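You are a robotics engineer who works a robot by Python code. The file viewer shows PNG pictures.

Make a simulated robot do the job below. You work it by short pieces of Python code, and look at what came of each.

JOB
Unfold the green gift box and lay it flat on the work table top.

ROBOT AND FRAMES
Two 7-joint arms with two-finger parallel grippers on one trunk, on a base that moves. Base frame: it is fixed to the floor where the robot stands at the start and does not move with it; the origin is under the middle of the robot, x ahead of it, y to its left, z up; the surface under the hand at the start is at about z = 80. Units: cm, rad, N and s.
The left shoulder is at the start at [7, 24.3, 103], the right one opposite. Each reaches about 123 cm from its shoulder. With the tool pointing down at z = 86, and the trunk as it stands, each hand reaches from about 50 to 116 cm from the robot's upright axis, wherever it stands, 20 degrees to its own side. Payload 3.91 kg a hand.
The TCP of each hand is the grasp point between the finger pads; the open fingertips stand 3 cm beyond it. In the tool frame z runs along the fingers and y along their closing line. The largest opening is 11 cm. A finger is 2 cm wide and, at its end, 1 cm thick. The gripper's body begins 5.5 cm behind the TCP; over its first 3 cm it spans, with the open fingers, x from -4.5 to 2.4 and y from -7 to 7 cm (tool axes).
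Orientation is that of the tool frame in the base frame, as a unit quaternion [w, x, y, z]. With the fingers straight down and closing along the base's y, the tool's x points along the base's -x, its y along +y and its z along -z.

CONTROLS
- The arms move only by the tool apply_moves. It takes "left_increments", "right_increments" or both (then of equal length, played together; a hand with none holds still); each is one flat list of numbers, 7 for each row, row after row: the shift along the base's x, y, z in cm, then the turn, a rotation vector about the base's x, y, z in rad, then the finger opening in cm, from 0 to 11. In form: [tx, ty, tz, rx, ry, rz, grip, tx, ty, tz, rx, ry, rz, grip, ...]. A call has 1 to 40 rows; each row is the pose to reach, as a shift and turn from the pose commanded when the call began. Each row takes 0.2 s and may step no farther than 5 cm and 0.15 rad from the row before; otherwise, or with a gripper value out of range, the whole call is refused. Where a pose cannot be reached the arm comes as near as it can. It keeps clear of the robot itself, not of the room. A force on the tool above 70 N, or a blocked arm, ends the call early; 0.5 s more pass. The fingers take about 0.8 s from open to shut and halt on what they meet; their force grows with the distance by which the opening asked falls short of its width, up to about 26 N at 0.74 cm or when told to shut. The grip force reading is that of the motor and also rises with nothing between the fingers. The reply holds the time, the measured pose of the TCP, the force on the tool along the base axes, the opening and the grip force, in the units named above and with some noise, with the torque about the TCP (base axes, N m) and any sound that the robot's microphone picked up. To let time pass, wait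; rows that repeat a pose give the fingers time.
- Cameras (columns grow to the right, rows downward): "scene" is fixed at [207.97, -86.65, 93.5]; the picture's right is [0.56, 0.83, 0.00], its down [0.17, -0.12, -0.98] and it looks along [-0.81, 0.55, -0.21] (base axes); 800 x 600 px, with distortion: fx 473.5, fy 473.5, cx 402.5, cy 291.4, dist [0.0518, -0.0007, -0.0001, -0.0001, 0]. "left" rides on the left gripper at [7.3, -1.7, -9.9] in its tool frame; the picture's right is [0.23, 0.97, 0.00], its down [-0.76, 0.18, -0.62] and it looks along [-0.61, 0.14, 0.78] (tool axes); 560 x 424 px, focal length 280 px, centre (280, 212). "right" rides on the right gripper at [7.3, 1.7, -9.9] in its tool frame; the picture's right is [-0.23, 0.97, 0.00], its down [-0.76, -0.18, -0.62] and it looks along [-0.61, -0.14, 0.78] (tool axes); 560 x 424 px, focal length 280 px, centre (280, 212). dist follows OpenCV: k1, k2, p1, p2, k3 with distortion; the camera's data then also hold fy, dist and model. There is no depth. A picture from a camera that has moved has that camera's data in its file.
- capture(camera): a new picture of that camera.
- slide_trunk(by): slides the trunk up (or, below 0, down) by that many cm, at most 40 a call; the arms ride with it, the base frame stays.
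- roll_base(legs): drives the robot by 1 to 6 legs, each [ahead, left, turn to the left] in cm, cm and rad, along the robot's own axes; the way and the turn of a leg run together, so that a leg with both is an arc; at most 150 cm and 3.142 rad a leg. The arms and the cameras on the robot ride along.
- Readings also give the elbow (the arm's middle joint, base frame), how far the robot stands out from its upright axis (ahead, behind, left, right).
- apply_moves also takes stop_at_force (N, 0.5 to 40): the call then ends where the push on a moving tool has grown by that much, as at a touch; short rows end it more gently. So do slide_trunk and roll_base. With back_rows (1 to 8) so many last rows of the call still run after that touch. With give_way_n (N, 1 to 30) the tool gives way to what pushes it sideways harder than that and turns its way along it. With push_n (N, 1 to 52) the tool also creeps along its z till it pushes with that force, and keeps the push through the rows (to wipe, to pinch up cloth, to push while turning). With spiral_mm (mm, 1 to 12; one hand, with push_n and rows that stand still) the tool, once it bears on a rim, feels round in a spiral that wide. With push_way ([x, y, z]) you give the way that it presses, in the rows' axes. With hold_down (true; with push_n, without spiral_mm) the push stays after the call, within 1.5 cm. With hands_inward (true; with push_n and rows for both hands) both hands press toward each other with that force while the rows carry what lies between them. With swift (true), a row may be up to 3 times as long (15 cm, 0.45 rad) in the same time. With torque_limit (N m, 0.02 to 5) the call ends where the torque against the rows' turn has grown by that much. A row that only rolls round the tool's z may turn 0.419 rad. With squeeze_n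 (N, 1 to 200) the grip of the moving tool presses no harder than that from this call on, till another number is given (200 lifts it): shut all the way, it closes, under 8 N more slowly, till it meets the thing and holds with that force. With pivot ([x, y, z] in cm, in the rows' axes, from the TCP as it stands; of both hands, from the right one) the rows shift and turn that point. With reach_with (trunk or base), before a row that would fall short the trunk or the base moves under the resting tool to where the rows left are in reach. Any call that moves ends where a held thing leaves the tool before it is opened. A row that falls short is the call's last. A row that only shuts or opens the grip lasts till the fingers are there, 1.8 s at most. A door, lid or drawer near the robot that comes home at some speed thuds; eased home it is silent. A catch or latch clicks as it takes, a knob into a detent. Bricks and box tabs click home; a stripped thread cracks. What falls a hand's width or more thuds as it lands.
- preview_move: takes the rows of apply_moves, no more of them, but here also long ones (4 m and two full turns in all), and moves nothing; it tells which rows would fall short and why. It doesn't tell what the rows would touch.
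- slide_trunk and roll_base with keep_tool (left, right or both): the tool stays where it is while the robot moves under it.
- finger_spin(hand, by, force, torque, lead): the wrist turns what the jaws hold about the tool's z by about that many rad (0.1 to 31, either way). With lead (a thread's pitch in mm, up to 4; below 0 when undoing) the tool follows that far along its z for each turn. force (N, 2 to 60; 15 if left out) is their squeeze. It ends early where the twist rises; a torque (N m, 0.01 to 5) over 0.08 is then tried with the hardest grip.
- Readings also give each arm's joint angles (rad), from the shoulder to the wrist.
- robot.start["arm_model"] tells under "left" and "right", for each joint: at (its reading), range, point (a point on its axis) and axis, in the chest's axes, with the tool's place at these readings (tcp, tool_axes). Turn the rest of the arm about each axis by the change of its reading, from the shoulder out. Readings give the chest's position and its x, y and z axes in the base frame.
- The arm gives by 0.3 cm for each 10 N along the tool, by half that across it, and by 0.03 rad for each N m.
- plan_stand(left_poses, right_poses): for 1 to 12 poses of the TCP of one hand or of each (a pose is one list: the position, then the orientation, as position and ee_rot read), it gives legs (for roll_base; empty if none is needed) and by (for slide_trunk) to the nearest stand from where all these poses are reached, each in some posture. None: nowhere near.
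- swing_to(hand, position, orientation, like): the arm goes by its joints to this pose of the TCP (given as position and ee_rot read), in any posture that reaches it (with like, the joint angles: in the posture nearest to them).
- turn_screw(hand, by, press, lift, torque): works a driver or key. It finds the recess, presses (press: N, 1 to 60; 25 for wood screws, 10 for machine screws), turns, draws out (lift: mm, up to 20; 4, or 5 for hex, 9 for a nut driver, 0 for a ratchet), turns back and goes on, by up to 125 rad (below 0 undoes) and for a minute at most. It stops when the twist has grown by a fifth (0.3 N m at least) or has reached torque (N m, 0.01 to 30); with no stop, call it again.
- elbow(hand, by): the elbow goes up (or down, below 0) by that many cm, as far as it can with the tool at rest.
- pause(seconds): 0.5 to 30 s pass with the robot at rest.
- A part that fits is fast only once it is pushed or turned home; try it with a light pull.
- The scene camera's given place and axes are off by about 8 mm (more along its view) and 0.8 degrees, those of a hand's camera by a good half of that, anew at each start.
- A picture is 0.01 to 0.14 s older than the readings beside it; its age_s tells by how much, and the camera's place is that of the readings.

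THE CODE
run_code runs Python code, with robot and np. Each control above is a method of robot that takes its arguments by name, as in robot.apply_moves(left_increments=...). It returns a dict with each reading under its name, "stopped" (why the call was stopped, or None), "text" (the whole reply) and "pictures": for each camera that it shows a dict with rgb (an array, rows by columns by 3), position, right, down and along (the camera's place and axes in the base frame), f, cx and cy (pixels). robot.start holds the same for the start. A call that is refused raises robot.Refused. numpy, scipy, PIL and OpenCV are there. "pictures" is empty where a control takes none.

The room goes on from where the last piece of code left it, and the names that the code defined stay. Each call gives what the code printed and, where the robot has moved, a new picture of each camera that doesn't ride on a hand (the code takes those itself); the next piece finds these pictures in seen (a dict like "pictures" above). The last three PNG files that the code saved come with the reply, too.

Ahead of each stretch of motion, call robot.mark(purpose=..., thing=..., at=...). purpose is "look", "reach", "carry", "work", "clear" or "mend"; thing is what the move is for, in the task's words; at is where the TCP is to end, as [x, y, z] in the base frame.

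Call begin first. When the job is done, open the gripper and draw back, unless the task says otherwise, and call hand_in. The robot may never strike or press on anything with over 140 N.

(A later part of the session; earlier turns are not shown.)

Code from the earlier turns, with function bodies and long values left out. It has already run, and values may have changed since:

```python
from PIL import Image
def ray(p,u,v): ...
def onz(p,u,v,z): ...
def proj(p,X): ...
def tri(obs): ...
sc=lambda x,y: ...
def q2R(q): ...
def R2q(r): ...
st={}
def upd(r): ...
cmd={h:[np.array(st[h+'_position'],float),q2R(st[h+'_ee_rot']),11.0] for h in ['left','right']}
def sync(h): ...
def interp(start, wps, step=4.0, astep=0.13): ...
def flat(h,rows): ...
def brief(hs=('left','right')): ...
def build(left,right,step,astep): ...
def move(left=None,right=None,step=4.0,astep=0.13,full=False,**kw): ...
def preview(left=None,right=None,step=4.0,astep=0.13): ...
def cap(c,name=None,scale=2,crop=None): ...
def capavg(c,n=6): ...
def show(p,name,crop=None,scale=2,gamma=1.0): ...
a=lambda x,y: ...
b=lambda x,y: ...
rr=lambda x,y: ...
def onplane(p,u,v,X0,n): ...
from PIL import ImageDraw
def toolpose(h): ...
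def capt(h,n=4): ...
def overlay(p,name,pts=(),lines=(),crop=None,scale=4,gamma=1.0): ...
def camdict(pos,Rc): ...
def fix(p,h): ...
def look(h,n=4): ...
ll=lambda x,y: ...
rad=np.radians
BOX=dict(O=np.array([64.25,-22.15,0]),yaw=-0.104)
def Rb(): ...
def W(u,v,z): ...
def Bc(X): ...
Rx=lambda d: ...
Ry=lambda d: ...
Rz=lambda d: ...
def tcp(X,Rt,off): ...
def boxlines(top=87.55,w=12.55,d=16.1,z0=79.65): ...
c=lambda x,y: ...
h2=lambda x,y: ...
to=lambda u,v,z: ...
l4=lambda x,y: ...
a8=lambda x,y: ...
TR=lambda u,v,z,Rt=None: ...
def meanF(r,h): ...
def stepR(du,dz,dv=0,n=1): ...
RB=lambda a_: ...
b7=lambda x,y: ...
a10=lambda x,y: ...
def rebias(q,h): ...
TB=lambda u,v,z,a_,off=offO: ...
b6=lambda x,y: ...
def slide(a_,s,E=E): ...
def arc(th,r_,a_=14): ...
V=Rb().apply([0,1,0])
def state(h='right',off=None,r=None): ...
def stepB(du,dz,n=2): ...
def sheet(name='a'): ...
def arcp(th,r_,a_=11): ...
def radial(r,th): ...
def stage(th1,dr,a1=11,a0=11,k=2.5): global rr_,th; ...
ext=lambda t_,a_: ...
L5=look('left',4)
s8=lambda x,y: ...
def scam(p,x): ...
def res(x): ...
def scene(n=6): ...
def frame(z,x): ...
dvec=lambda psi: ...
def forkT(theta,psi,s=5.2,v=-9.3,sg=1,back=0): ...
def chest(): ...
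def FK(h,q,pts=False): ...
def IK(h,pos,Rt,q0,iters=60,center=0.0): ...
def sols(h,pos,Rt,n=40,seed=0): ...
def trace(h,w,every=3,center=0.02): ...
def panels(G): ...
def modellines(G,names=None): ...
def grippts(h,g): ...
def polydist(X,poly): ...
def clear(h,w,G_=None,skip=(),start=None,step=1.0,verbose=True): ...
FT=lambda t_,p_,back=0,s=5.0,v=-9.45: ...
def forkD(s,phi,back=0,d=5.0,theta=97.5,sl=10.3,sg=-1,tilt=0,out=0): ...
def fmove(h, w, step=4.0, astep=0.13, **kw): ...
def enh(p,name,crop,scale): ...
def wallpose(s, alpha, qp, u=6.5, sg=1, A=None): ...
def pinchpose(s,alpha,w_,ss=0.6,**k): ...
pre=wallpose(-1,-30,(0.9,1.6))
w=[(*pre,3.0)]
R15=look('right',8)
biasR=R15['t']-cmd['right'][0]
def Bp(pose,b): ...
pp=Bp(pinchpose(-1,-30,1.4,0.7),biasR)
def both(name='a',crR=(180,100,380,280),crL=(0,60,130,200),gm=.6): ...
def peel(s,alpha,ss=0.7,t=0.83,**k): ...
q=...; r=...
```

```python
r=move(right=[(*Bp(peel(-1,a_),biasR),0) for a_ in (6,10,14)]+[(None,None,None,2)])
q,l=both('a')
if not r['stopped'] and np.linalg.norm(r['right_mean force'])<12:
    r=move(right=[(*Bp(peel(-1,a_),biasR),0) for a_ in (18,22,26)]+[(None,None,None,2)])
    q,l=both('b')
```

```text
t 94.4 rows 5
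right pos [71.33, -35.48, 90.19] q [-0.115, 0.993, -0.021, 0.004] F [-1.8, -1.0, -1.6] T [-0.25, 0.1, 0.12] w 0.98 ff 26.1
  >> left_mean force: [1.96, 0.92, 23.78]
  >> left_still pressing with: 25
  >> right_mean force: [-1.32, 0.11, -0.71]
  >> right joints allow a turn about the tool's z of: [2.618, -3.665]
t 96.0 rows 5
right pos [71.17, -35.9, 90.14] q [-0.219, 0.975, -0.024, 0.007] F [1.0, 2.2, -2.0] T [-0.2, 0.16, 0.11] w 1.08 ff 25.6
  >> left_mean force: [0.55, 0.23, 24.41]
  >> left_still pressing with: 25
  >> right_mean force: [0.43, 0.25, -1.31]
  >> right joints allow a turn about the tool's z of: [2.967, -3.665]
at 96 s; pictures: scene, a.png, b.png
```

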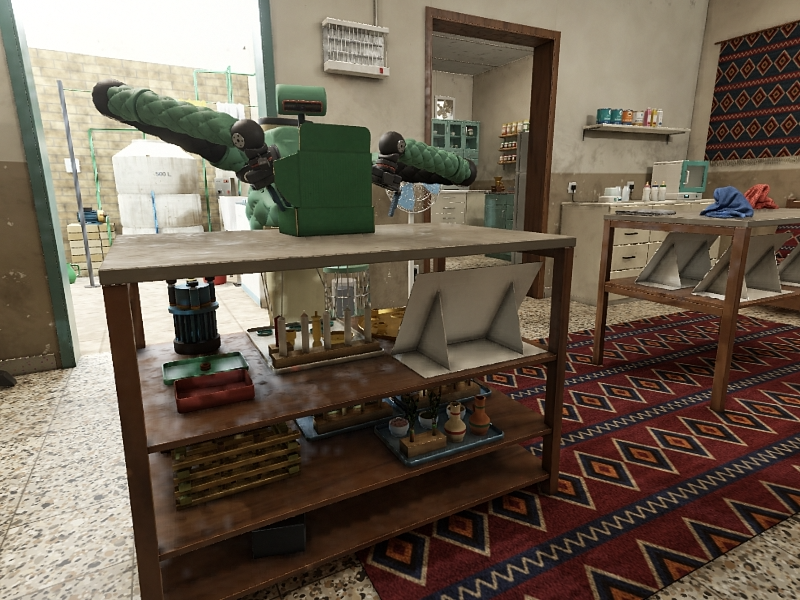

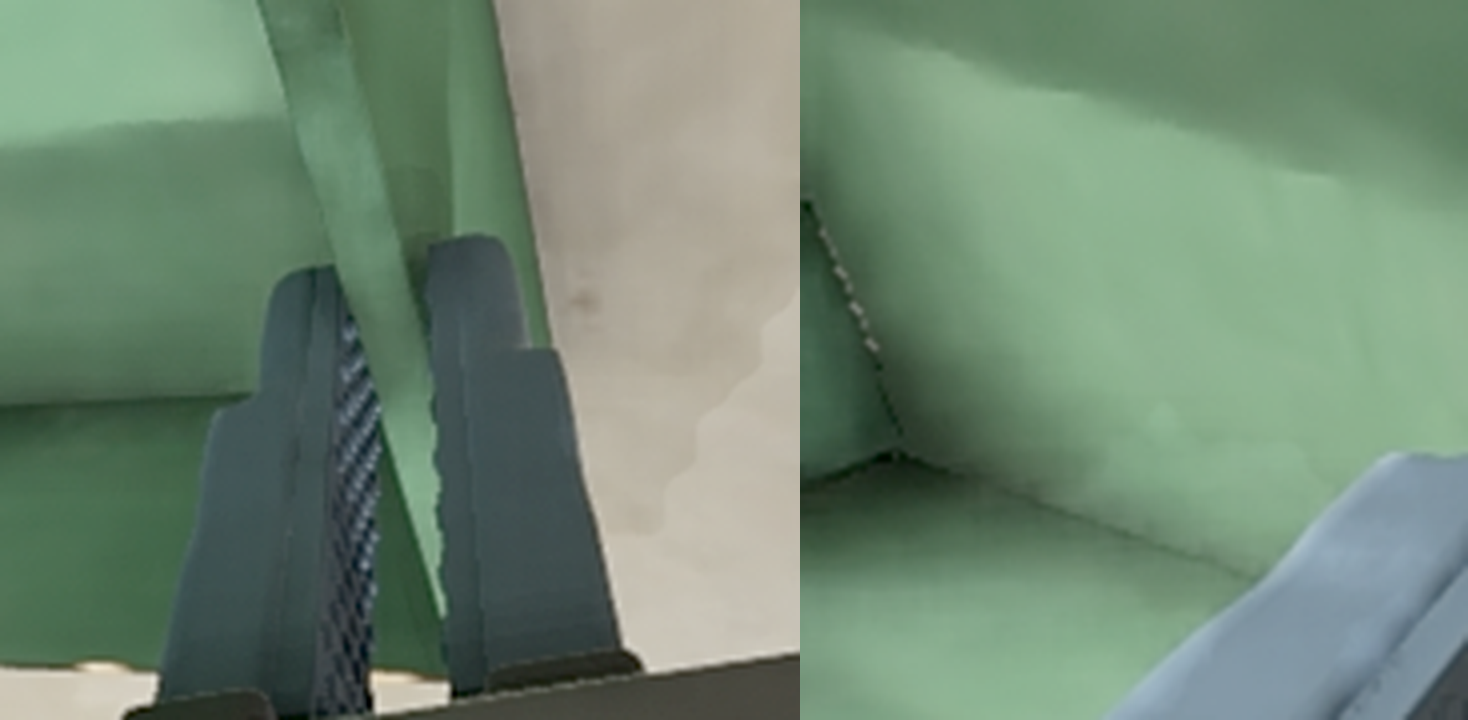

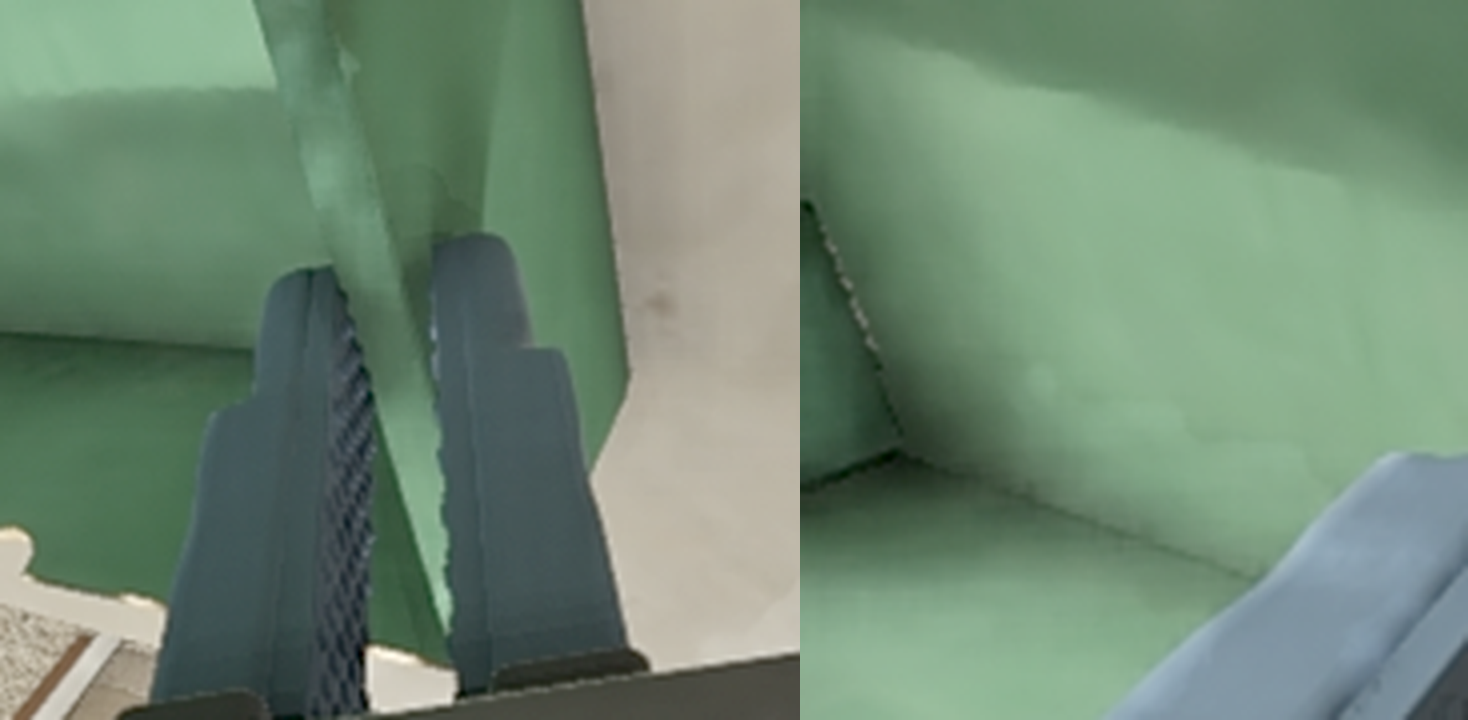

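```python
l=look('left',25); q=look('right',15)
enh(l,'a',(0,70,70,170),12); show(q,'right',None,2.5,.6)
def cmpL(ps,crop=(0,70,50,170),s=10):
    im=Image.new('RGB',((crop[2]-crop[0])*s*len(ps),(crop[3]-crop[1])*s))
    for i,p in enumerate(ps):
        a_=p['rgb'][crop[1]:crop[3],crop[0]:crop[2]].astype(float); a_=(np.clip(a_/110,0,1)**0.6*255).astype(np.uint8)
        im.paste(Image.fromarray(a_).resize((a_.shape[1]*s,a_.shape[0]*s),Image.LANCZOS),(i*a_.shape[1]*s,0))
    im.save('b.png')
cmpL([L5,l])
```

```text
at 96 s; pictures: a.png, right.png, b.png
```

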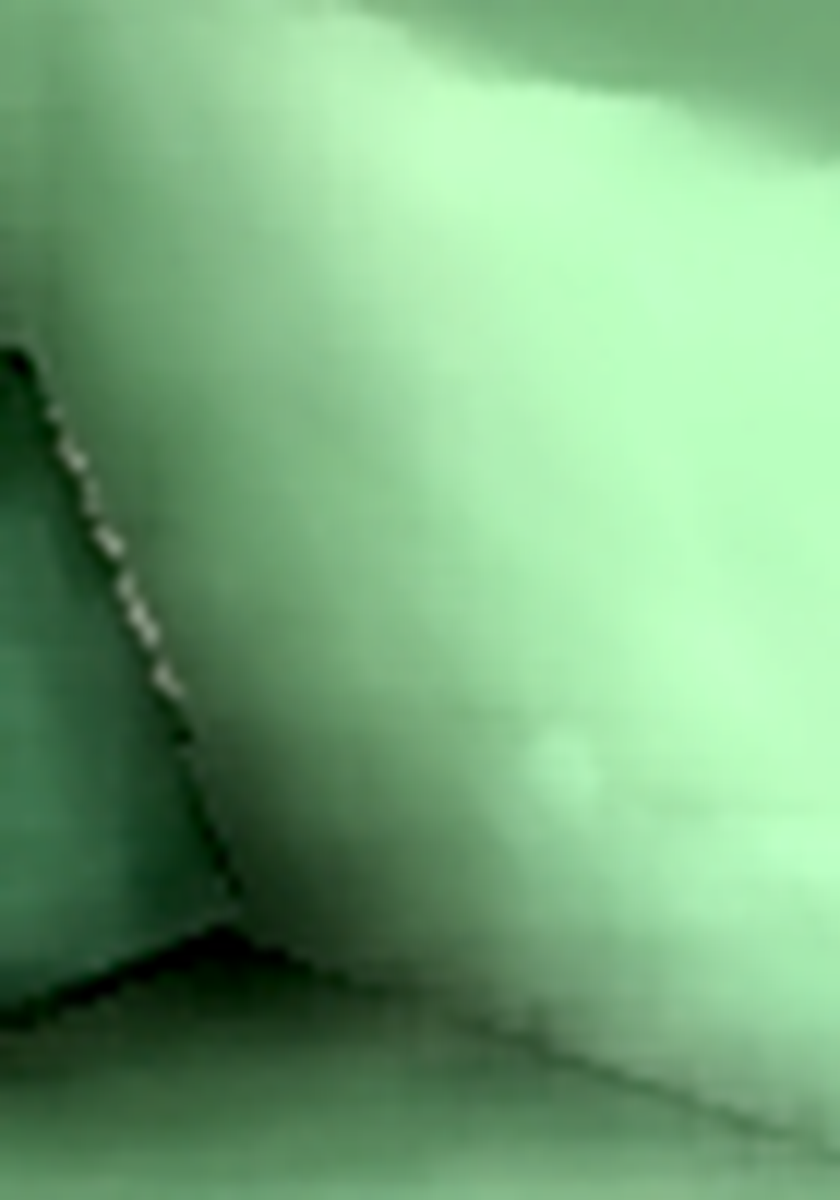

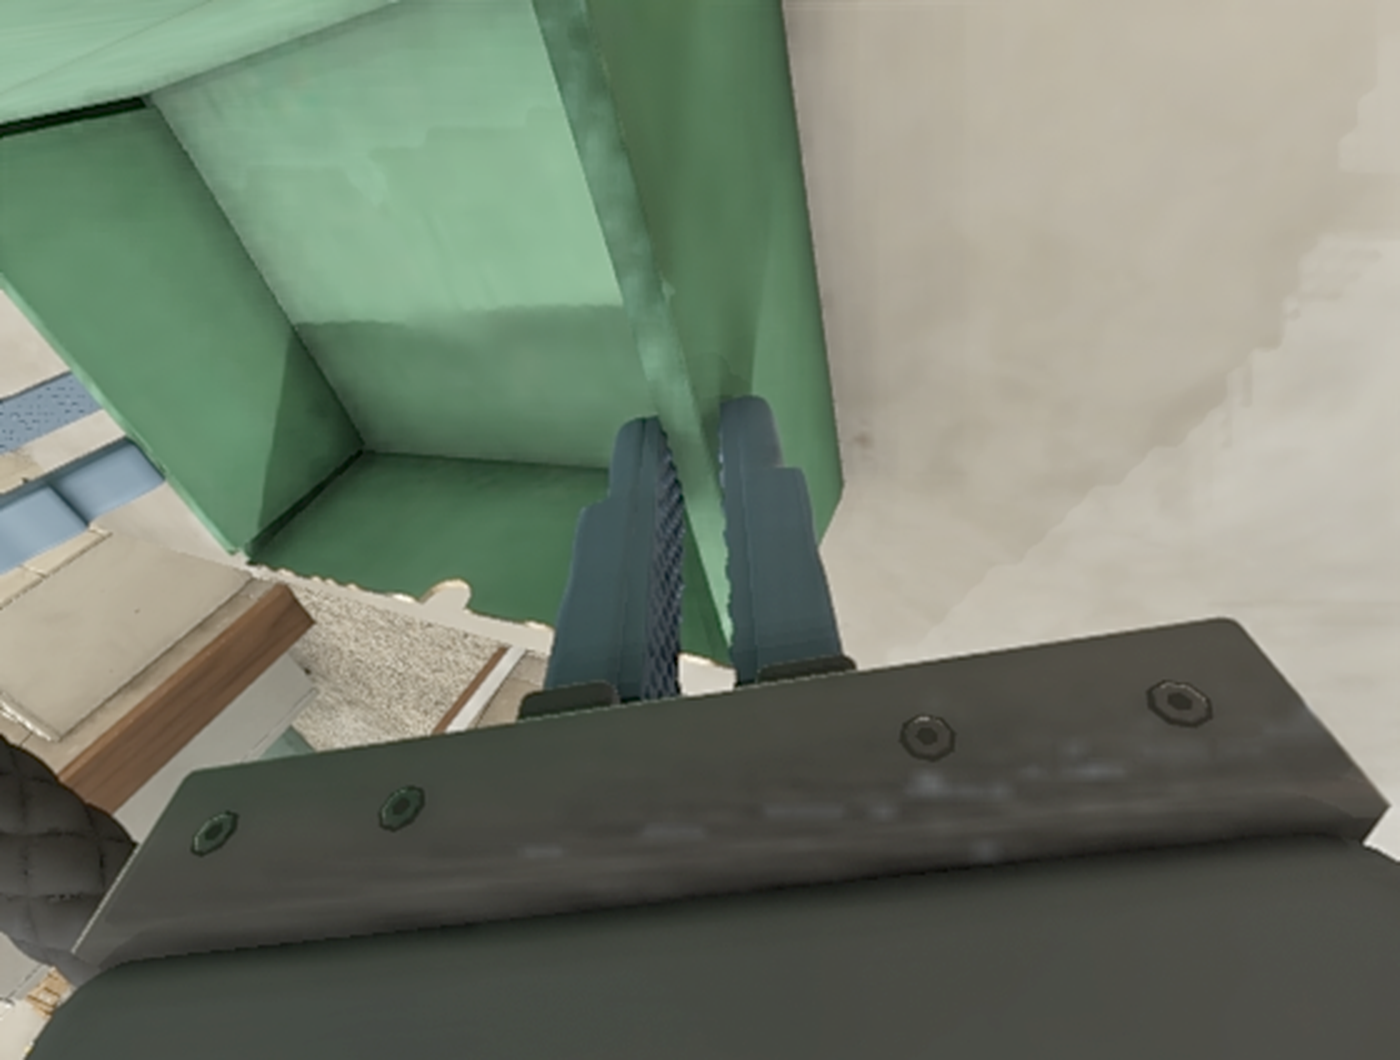

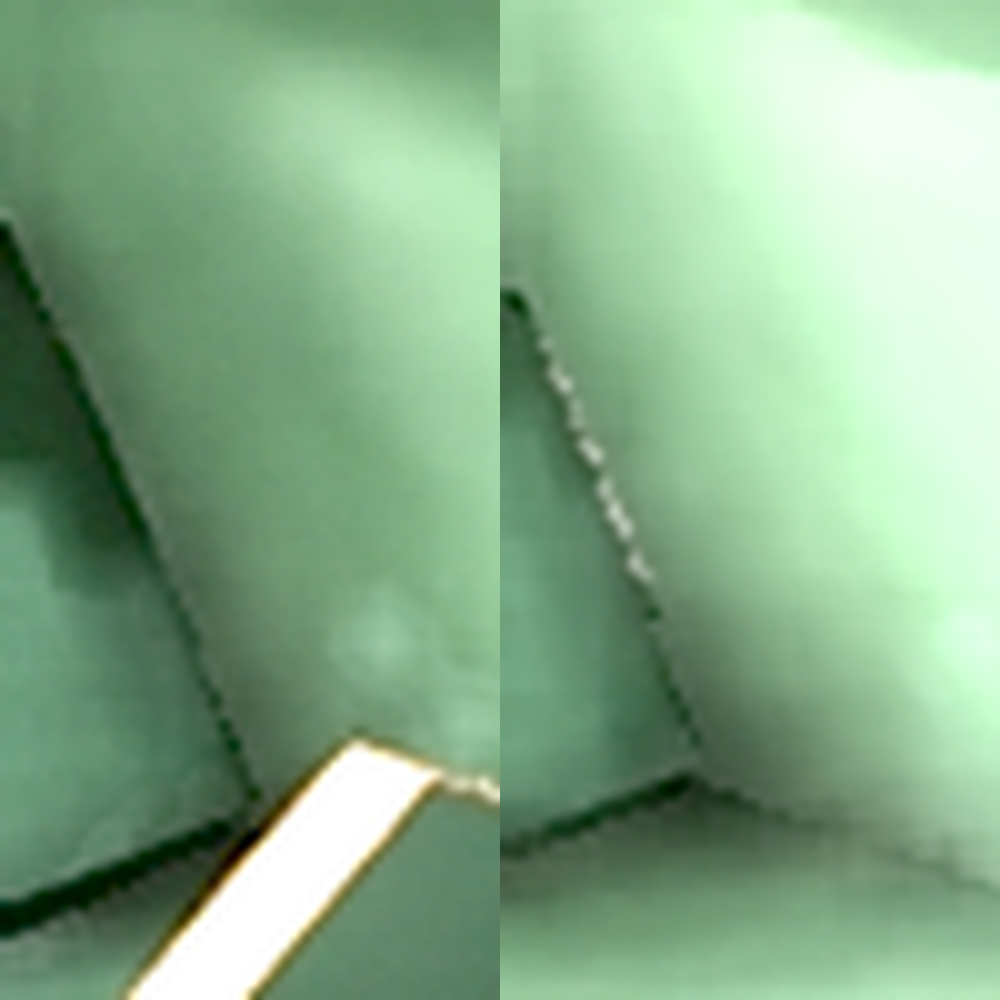

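```python
robot.mark(purpose='work',thing='right side wall of the green gift box: draw its top outward to free the tabs',at=list(map(float,cmd['right'][0]-V*0.8)))
ls=[]
for i in range(3):
    p0=cmd['right'][0].copy()
    r=move(right=[(p0-V*0.35+[0,0,0.03],None,None,2),(None,None,None,2)])
    l=look('left',6); ls.append(l); print('F',meanF(r,'right'),'left',meanF(r,'left'),st['left_position'])
    if r['stopped'] or abs(meanF(r,'right')[1])>10: break
cmpL(ls,s=8); q=look('right',4); show(q,'right',None,2,.6)
```

```text
t 96.9 rows 4
right pos [71.12, -35.94, 90.13] q [-0.222, 0.975, -0.024, 0.006] F [0.2, 8.2, -3.9] T [-0.05, 0.09, 0.05] w 1.08 ff 25.9
  >> left_mean force: [0.95, -0.81, 24.75]
  >> left_still pressing with: 25
  >> right_mean force: [-0.03, 8.98, -3.36]
  >> right joints allow a turn about the tool's z of: [2.967, -3.665]
F [-0.46  8.97 -3.36] left [ 0.99 -0.76 24.75] [71.47, -3.82, 88.82]
t 97.8 rows 4
right pos [71.12, -36.11, 90.11] q [-0.223, 0.974, -0.024, 0.008] F [0.0, 13.2, -4.1] T [0.1, 0.05, 0.1] w 1.08 ff 25.8
  >> left_mean force: [0.83, -4.61, 24.3]
  >> left_still pressing with: 25
  >> right_mean force: [-0.02, 13.39, -2.99]
  >> right joints allow a turn about the tool's z of: [2.967, -3.491]
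F [-0.66 13.37 -2.99] left [ 1.05 -4.56 24.3 ] [71.53, -3.91, 88.94]
at 98 s; pictures: scene, b.png, right.png
```

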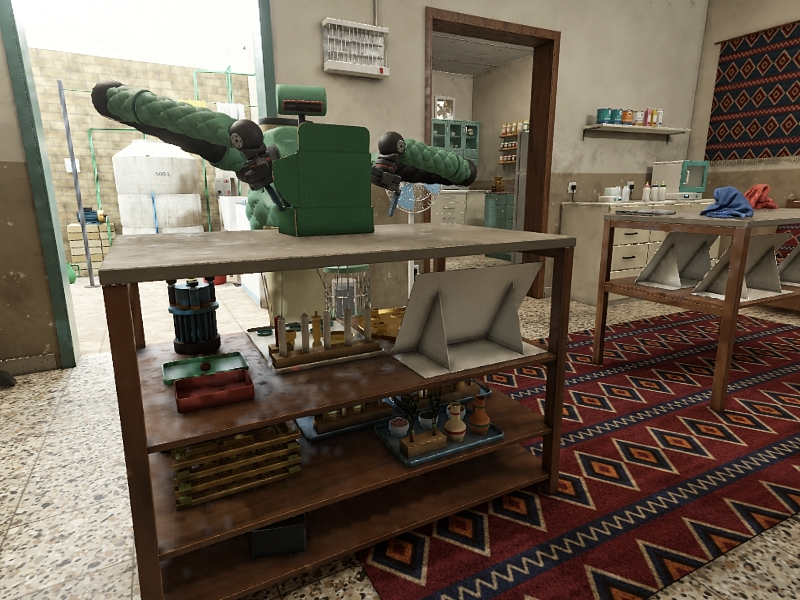

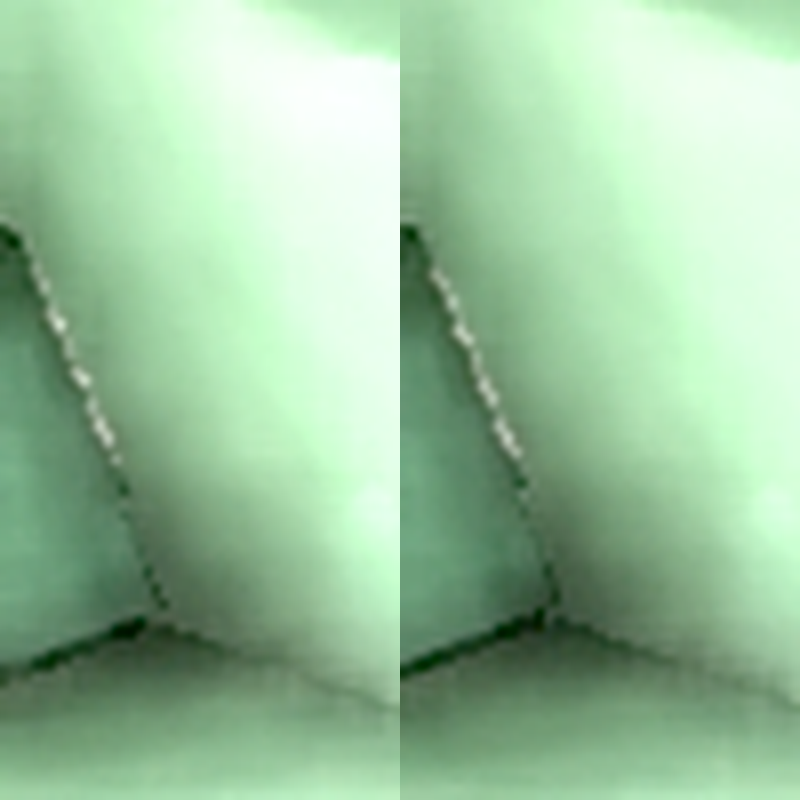

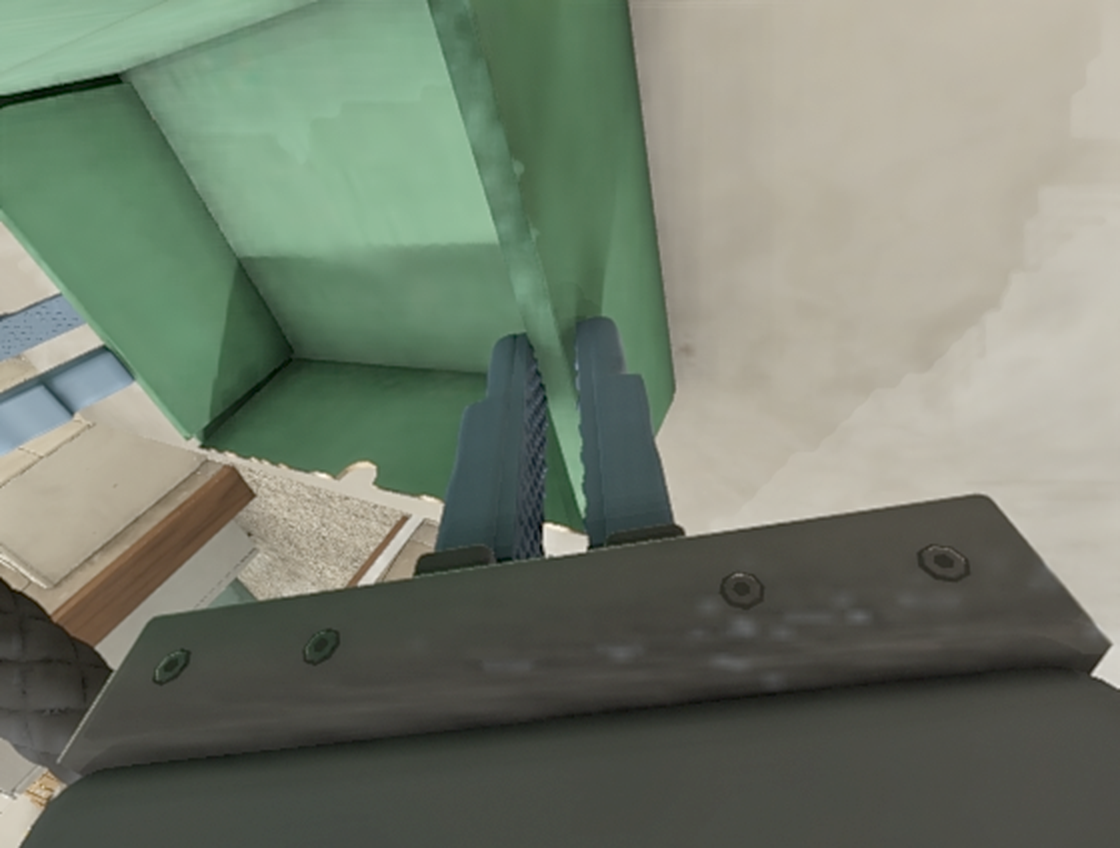

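```python
robot.mark(purpose='clear',thing='right side wall of the green gift box',at=list(map(float,cmd['right'][0]+V*0.7)))
p0=cmd['right'][0].copy()
r=move(right=[(p0+V*0.7+[0,0,0.05],None,None,2),(None,None,2.6,1),(None,None,None,1)])
l2=look('left',15); cmpL([l,l2],s=8); q=look('right',8); show(q,'right',None,2.5,.6)
```

```text
t 98.9 rows 4
right pos [71.18, -35.99, 90.23] q [-0.222, 0.975, -0.023, 0.008] F [0.1, -0.6, -0.3] T [0.04, 0.01, 0.01] w 2.58 ff 0.1
  >> left_mean force: [0.31, -0.71, 24.11]
  >> left_still pressing with: 25
  >> right_mean force: [0.38, 0.34, 0.15]
  >> right joints allow a turn about the tool's z of: [2.967, -3.665]
at 99 s; pictures: scene, b.png, right.png
```

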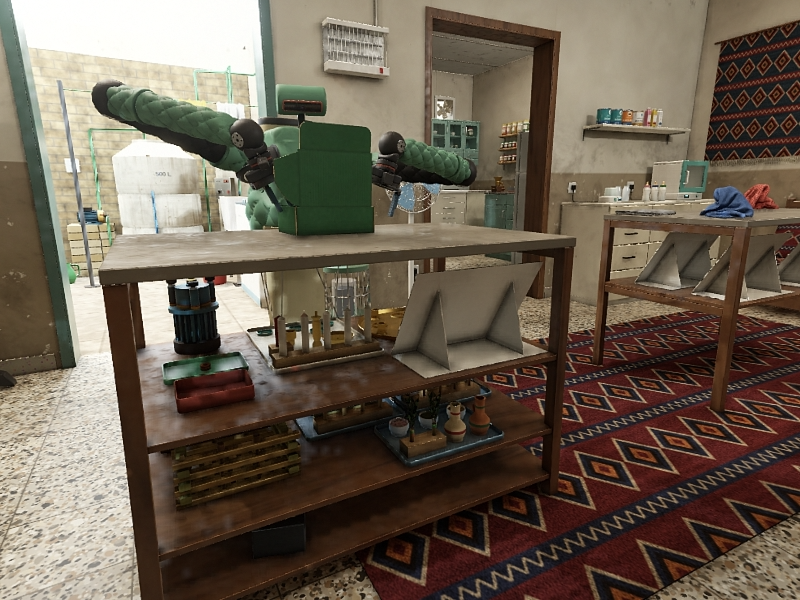

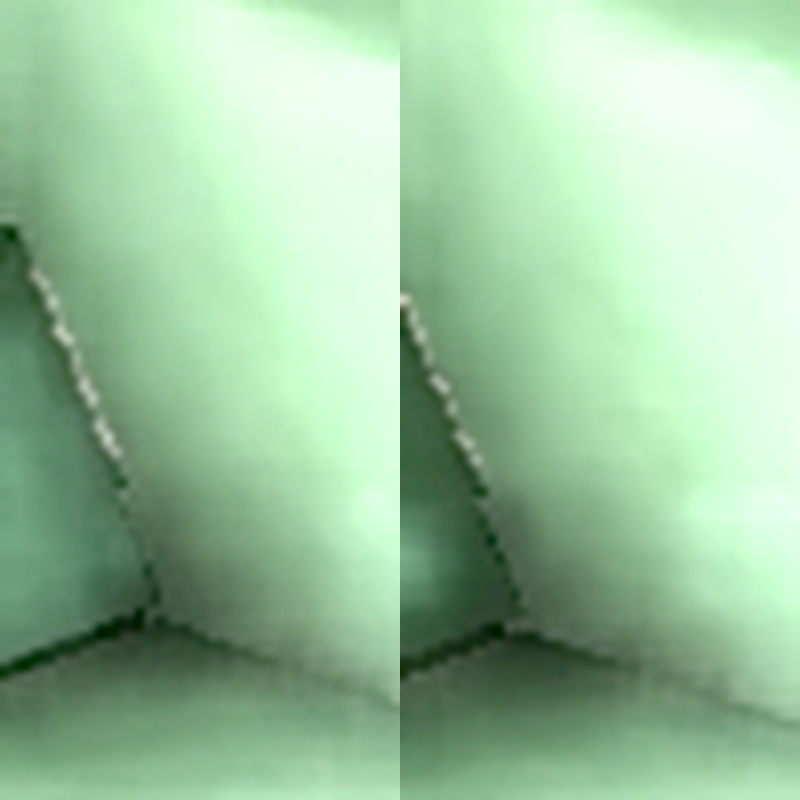

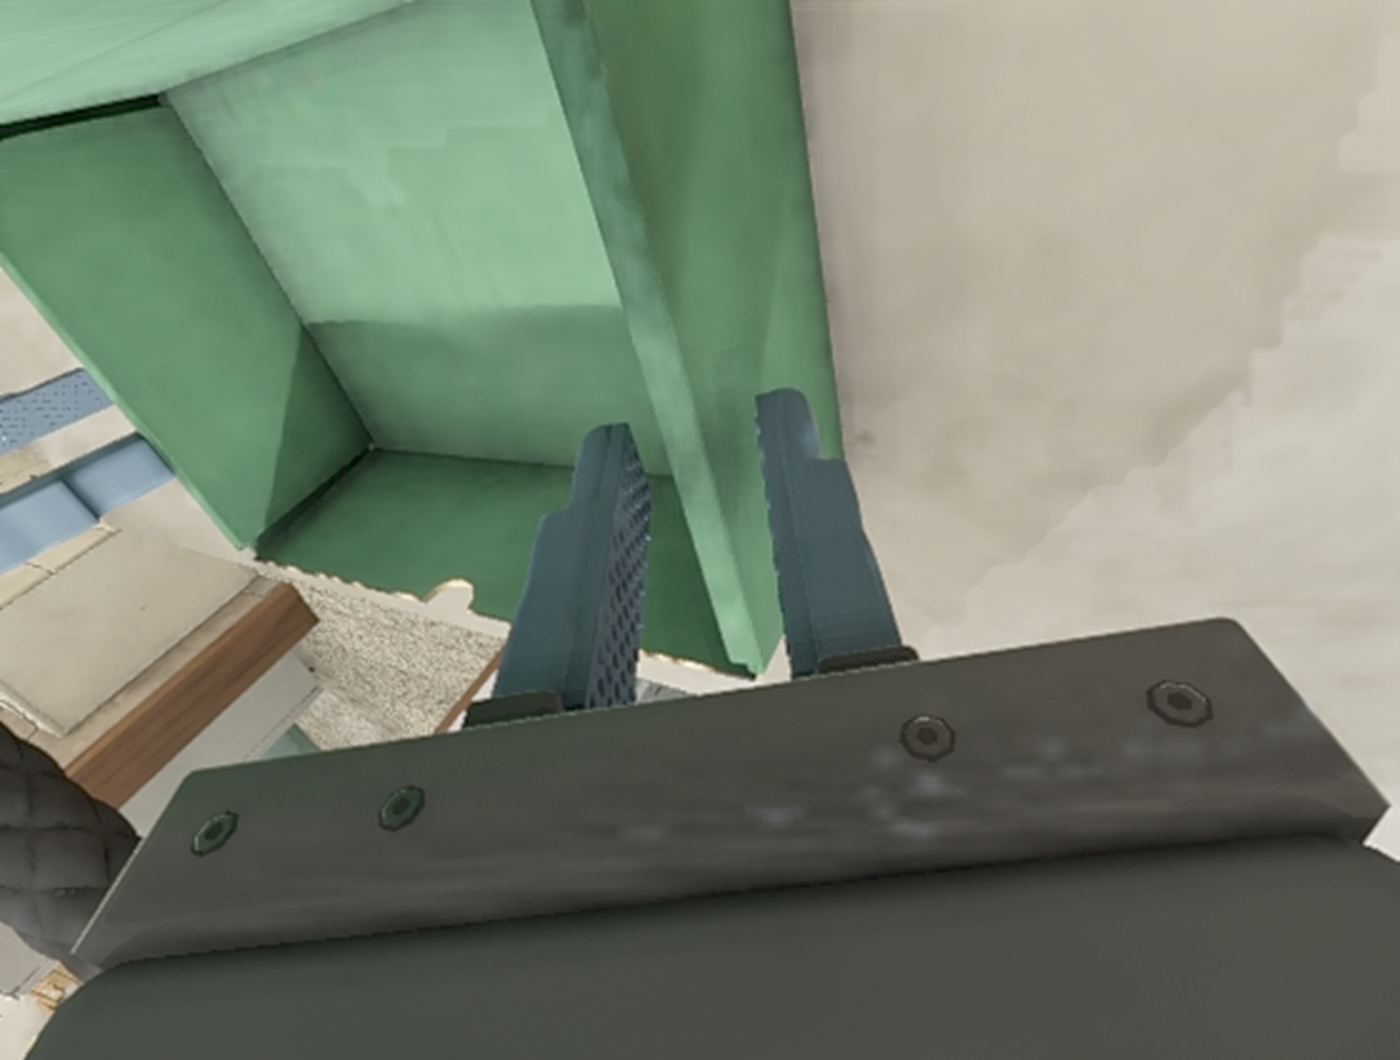

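```python
pre=Bp(wallpose(-1,-35,(1.2,0.9)),biasR)
w=[(*Bp(wallpose(-1,10,(0.45,0.7)),biasR),3.0),(*pre,3.0)]
robot.mark(purpose='look',thing='foot and tabs of the right inner wall panel',at=list(map(float,pre[0])))
move(right=w)
q=look('right',25); R16=q
show(q,'right',None,2.5,.55); enh(q,'a',(120,0,300,260),5)
```

```text
t 101.4 rows 10
right pos [71.41, -32.09, 91.41] q [0.304, 0.952, -0.024, -0.003] F [0.1, -0.1, 0.3] T [-0.01, -0.01, 0.03] w 3.0 ff 0.1
  >> left_still pressing with: 25
  >> right joints allow a turn about the tool's z of: [1.92, -4.014]
at 101 s; pictures: scene, right.png, a.png
```

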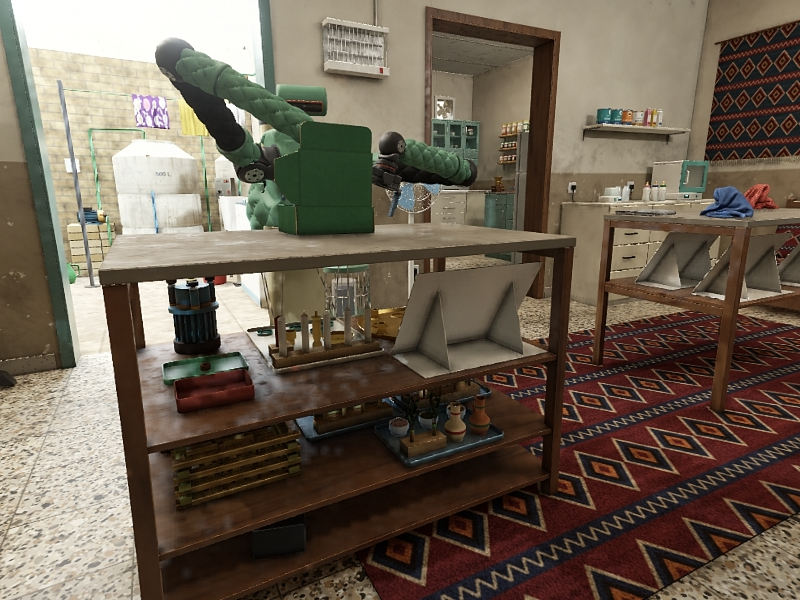

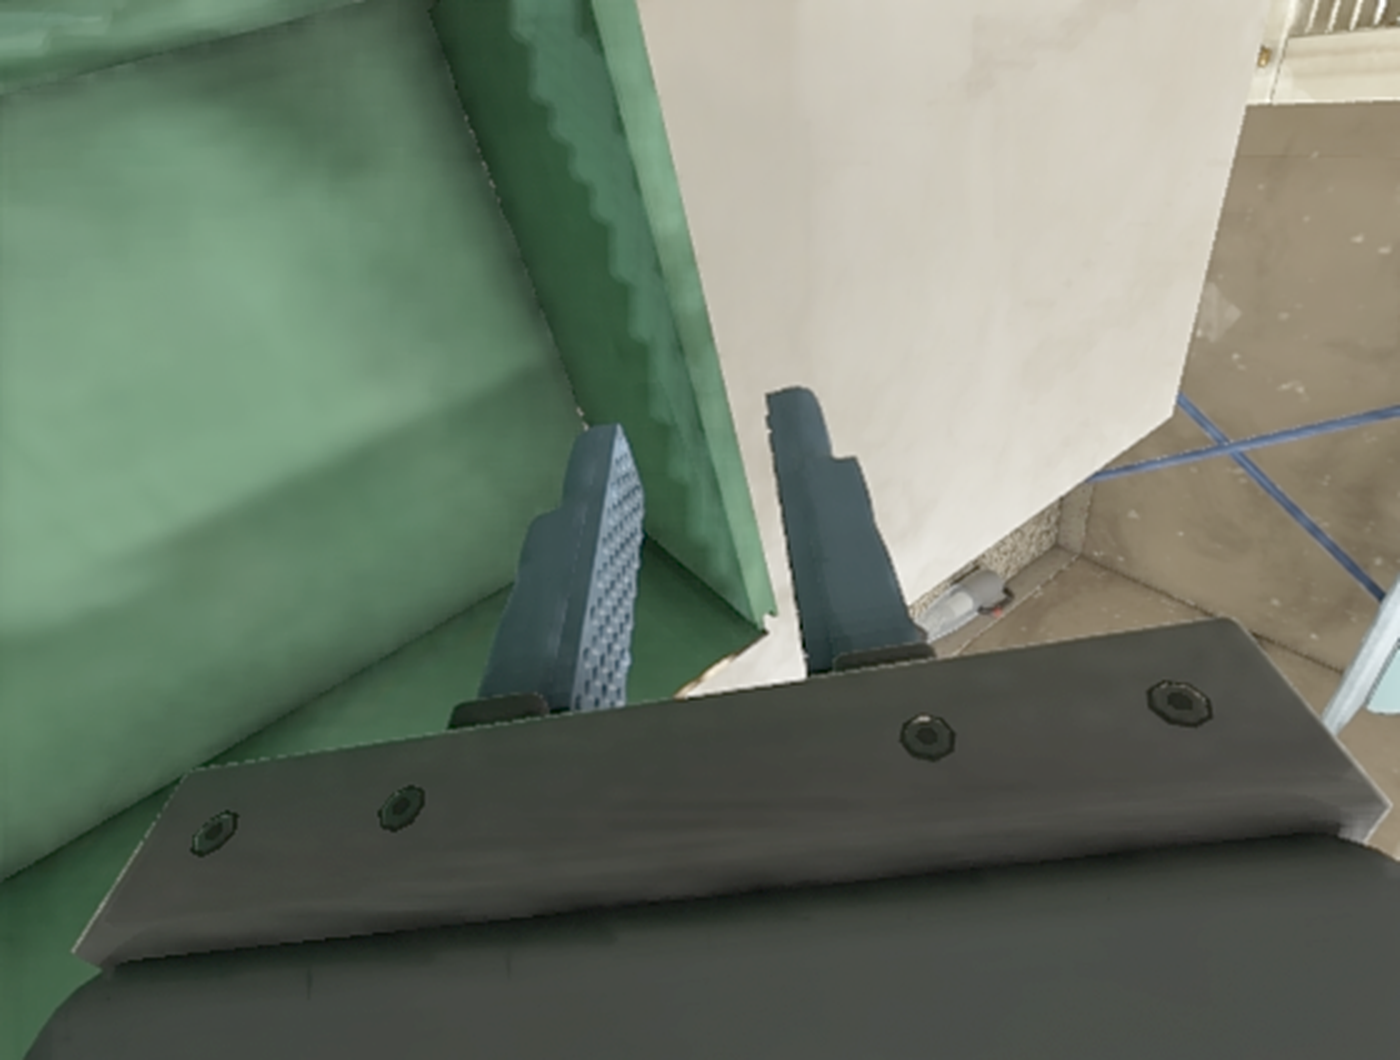

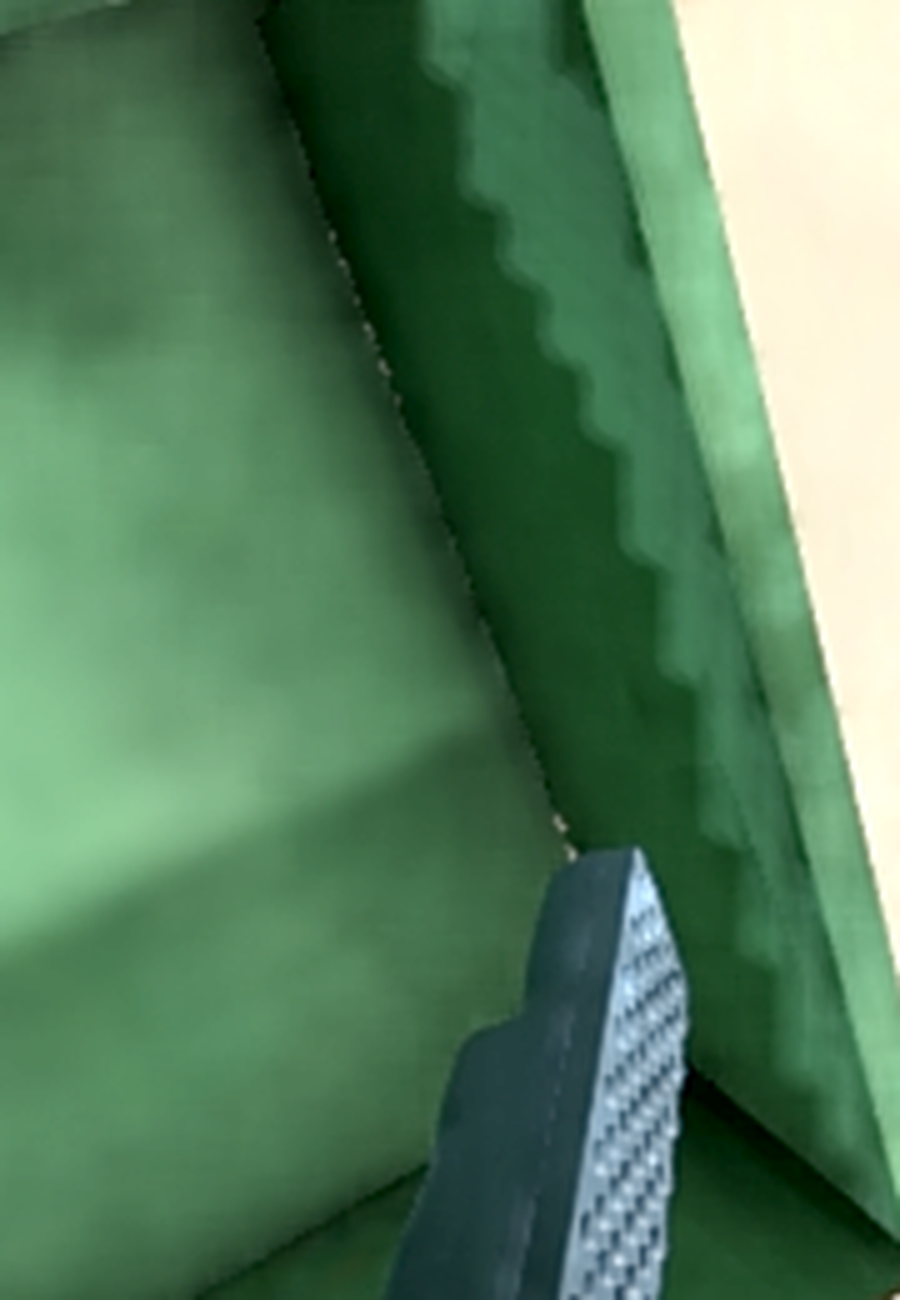

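```python
from scipy.ndimage import map_coordinates
def profile(p,u0,u1,z,vs):
    out=[]
    for v in vs:
        uv=proj(p,[W(u,v,z) for u in np.linspace(u0,u1,25)])
        out.append([map_coordinates(p['rgb'][:,:,k].astype(float),[uv[:,1],uv[:,0]],order=1).mean() for k in range(3)])
    return np.array(out)
im=Image.new('RGB',(1400,900),'white'); d=ImageDraw.Draw(im)
vs=np.linspace(-13.2,-10.8,121)
for j,(p,col) in enumerate([(R15,'blue'),(R16,'red')]):
    print('cam',Bc(p['position']))
    pr=profile(p,8.5,12,88.05,vs)
    d.line([(50+(v+13.2)*540,430-x*2) for v,x in zip(vs,pr[:,1])],fill=col); d.line([(50+(v+13.2)*540,430-x*2) for v,x in zip(vs,pr[:,0])],fill=col)
    vs2=np.linspace(-12.7,-10.3,121); pr=profile(p,10.8,12.6,80.33,vs2)
    d.line([(50+(v+12.7)*540,880-x*4) for v,x in zip(vs2,pr[:,1])],fill=col); d.line([(50+(v+12.7)*540,880-x*4) for v,x in zip(vs2,pr[:,0])],fill=col)
for v in np.arange(-13.2,-10.8,0.2): d.text((50+(v+13.2)*540,435),'%.1f'%v,fill='black'); d.text((50+(v+13.2)*540,885),'%.1f'%(v+.5),fill='black')
im.save('a.png')
im=Image.new('RGB',(1400,700))
for i,p in enumerate([R15,R16]):
    x,y=proj(p,W(0.3,-12,88))[0].astype(int)
    im.paste(Image.fromarray((255*(p['rgb']/255.)**.6).astype(np.uint8)).crop((x-25,y-32,x+25,y+18)).resize((700,700),Image.LANCZOS),(700*i,0))
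im.save('b.png')
```

```text
cam [ 14.1   -6.7  101.92]
cam [ 14.18  -5.24 100.79]
at 101 s; pictures: a.png, b.png
```

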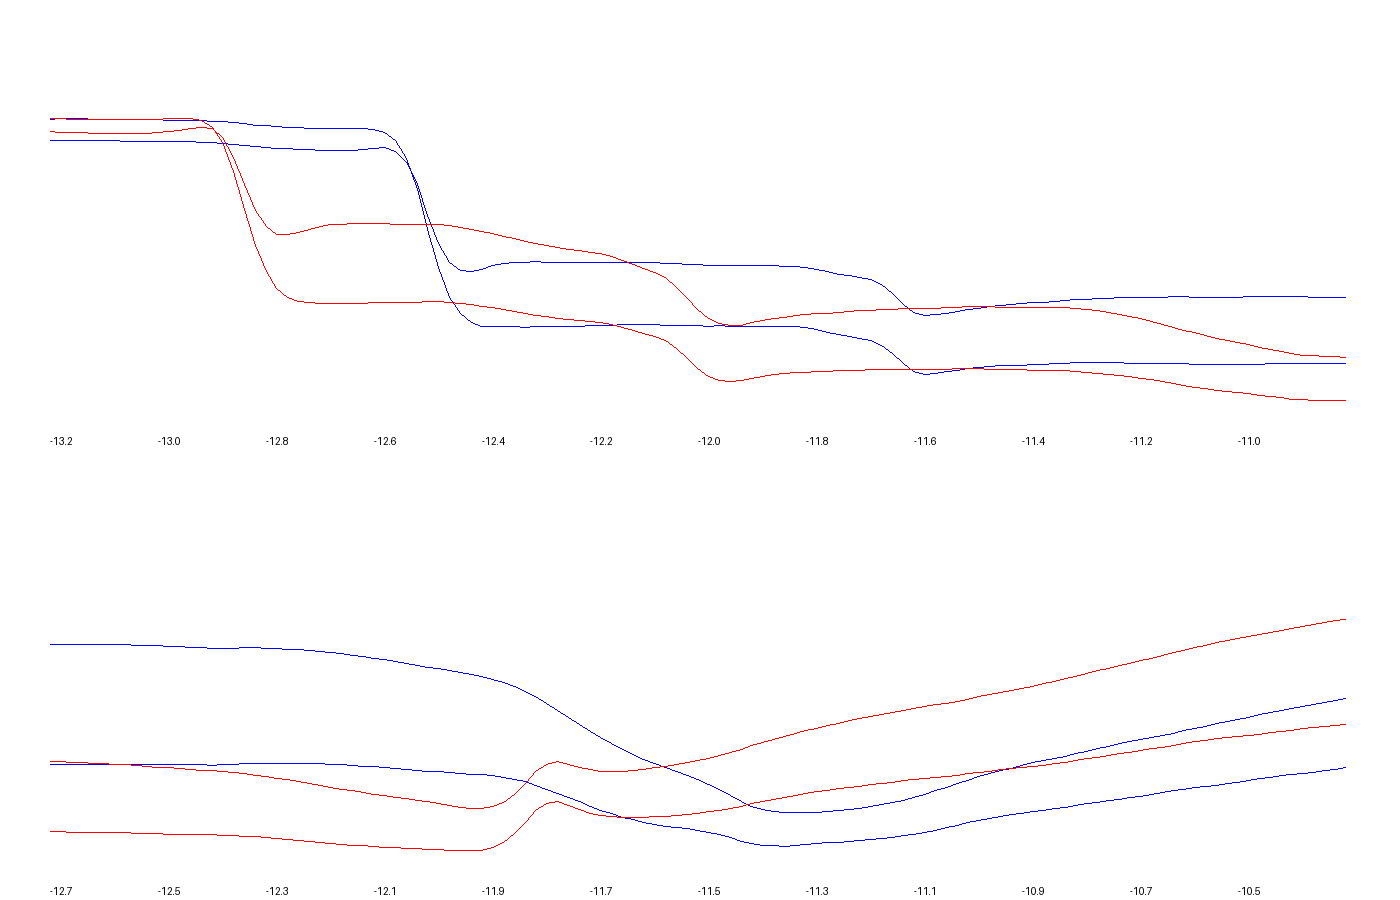

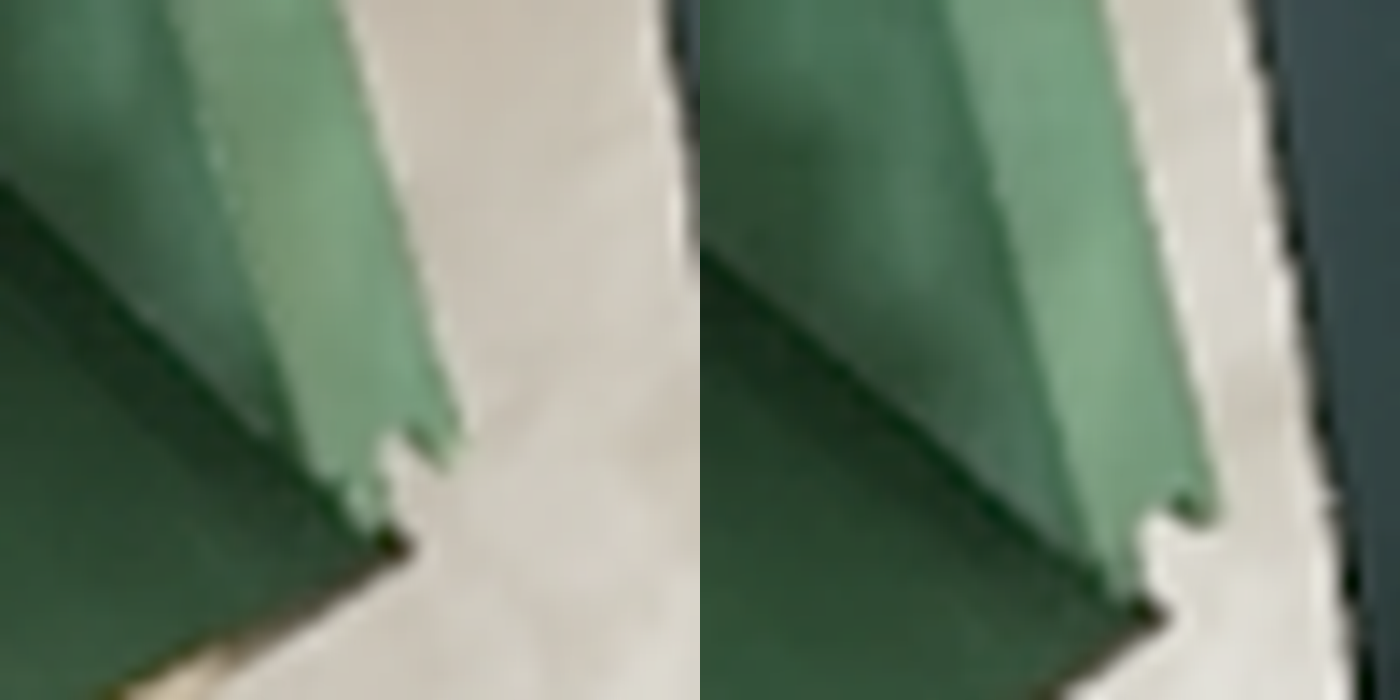

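```python
BOX['O']=W(0,-0.3,0)
l=look('left',4); print('left pad',Bc(l['t']+l['Rt'].apply([0,-5.5,3])),[Bc(onz(l,*h2(*uv),88.05)) for uv in [(283,58),(319,38),(337,230)]])
def hook(s,alpha,q_,p_,u=6.5,sg=1,g=11,A=(12.45,88.05)):
    # inner finger's pad edge at (inboard q_, up p_) from the outer top edge
    cc=np.array([np.cos(rad(alpha)),np.sin(rad(alpha))])
    return wallpose(s,alpha,np.array([q_,p_])-cc*g/2,u=u,sg=sg,A=A)
sync('left'); 
wl=[(cmd['left'][0]+[0,0,1.3],None,11,2),(*hook(1,4,1.4,0.7,u=6.5,sg=-1),11,4)]
wr=[(*Bp(wallpose(-1,-15,(0.6,2.2)),biasR),5,3),(*Bp(hook(-1,4,1.4,0.7),biasR),11,3)]
clear('left',wl); clear('right',wr); preview(left=wl,right=wr)
```

```text
left pad [ 4.88 13.17 87.99] [array([ 0.25, 12.03, 88.05]), array([-0.24, 12.89, 88.05]), array([ 3.39, 12.97, 88.05])]
left {'dustL': (np.float64(-0.05), 0.86, [-4.5, -4.2, -5.5]), 'earFL': (np.float64(0.61), 0.71, [0.0, -5.5, 3.0]), 'outL': (np.float64(0.74), 0.14, [1.0, -6.5, 3.0]), 'stripL': (np.float64(0.74), 0.14, [1.0, -6.5, 3.0]), 'innerL': (np.float64(0.78), 0.86, [1.0, -5.5, 3.0])}
right {'lid': (np.float64(1.69), 0.08, [9.3, -0.5, -9.0]), 'dustR': (np.float64(1.51), 0.92, [9.3, 1.7, -9.0]), 'earFR': (np.float64(0.87), 1.0, [0.0, -5.5, 3.0]), 'outR': (np.float64(1.31), 1.0, [0.0, -5.5, 3.0]), 'stripR': (np.float64(0.79), 1.0, [0.0, -5.5, 3.0]), 'innerR': (np.float64(0.79), 1.0, [0.0, -5.5, 3.0])}
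every row is in reach
at 101 s; pictures: scene
```

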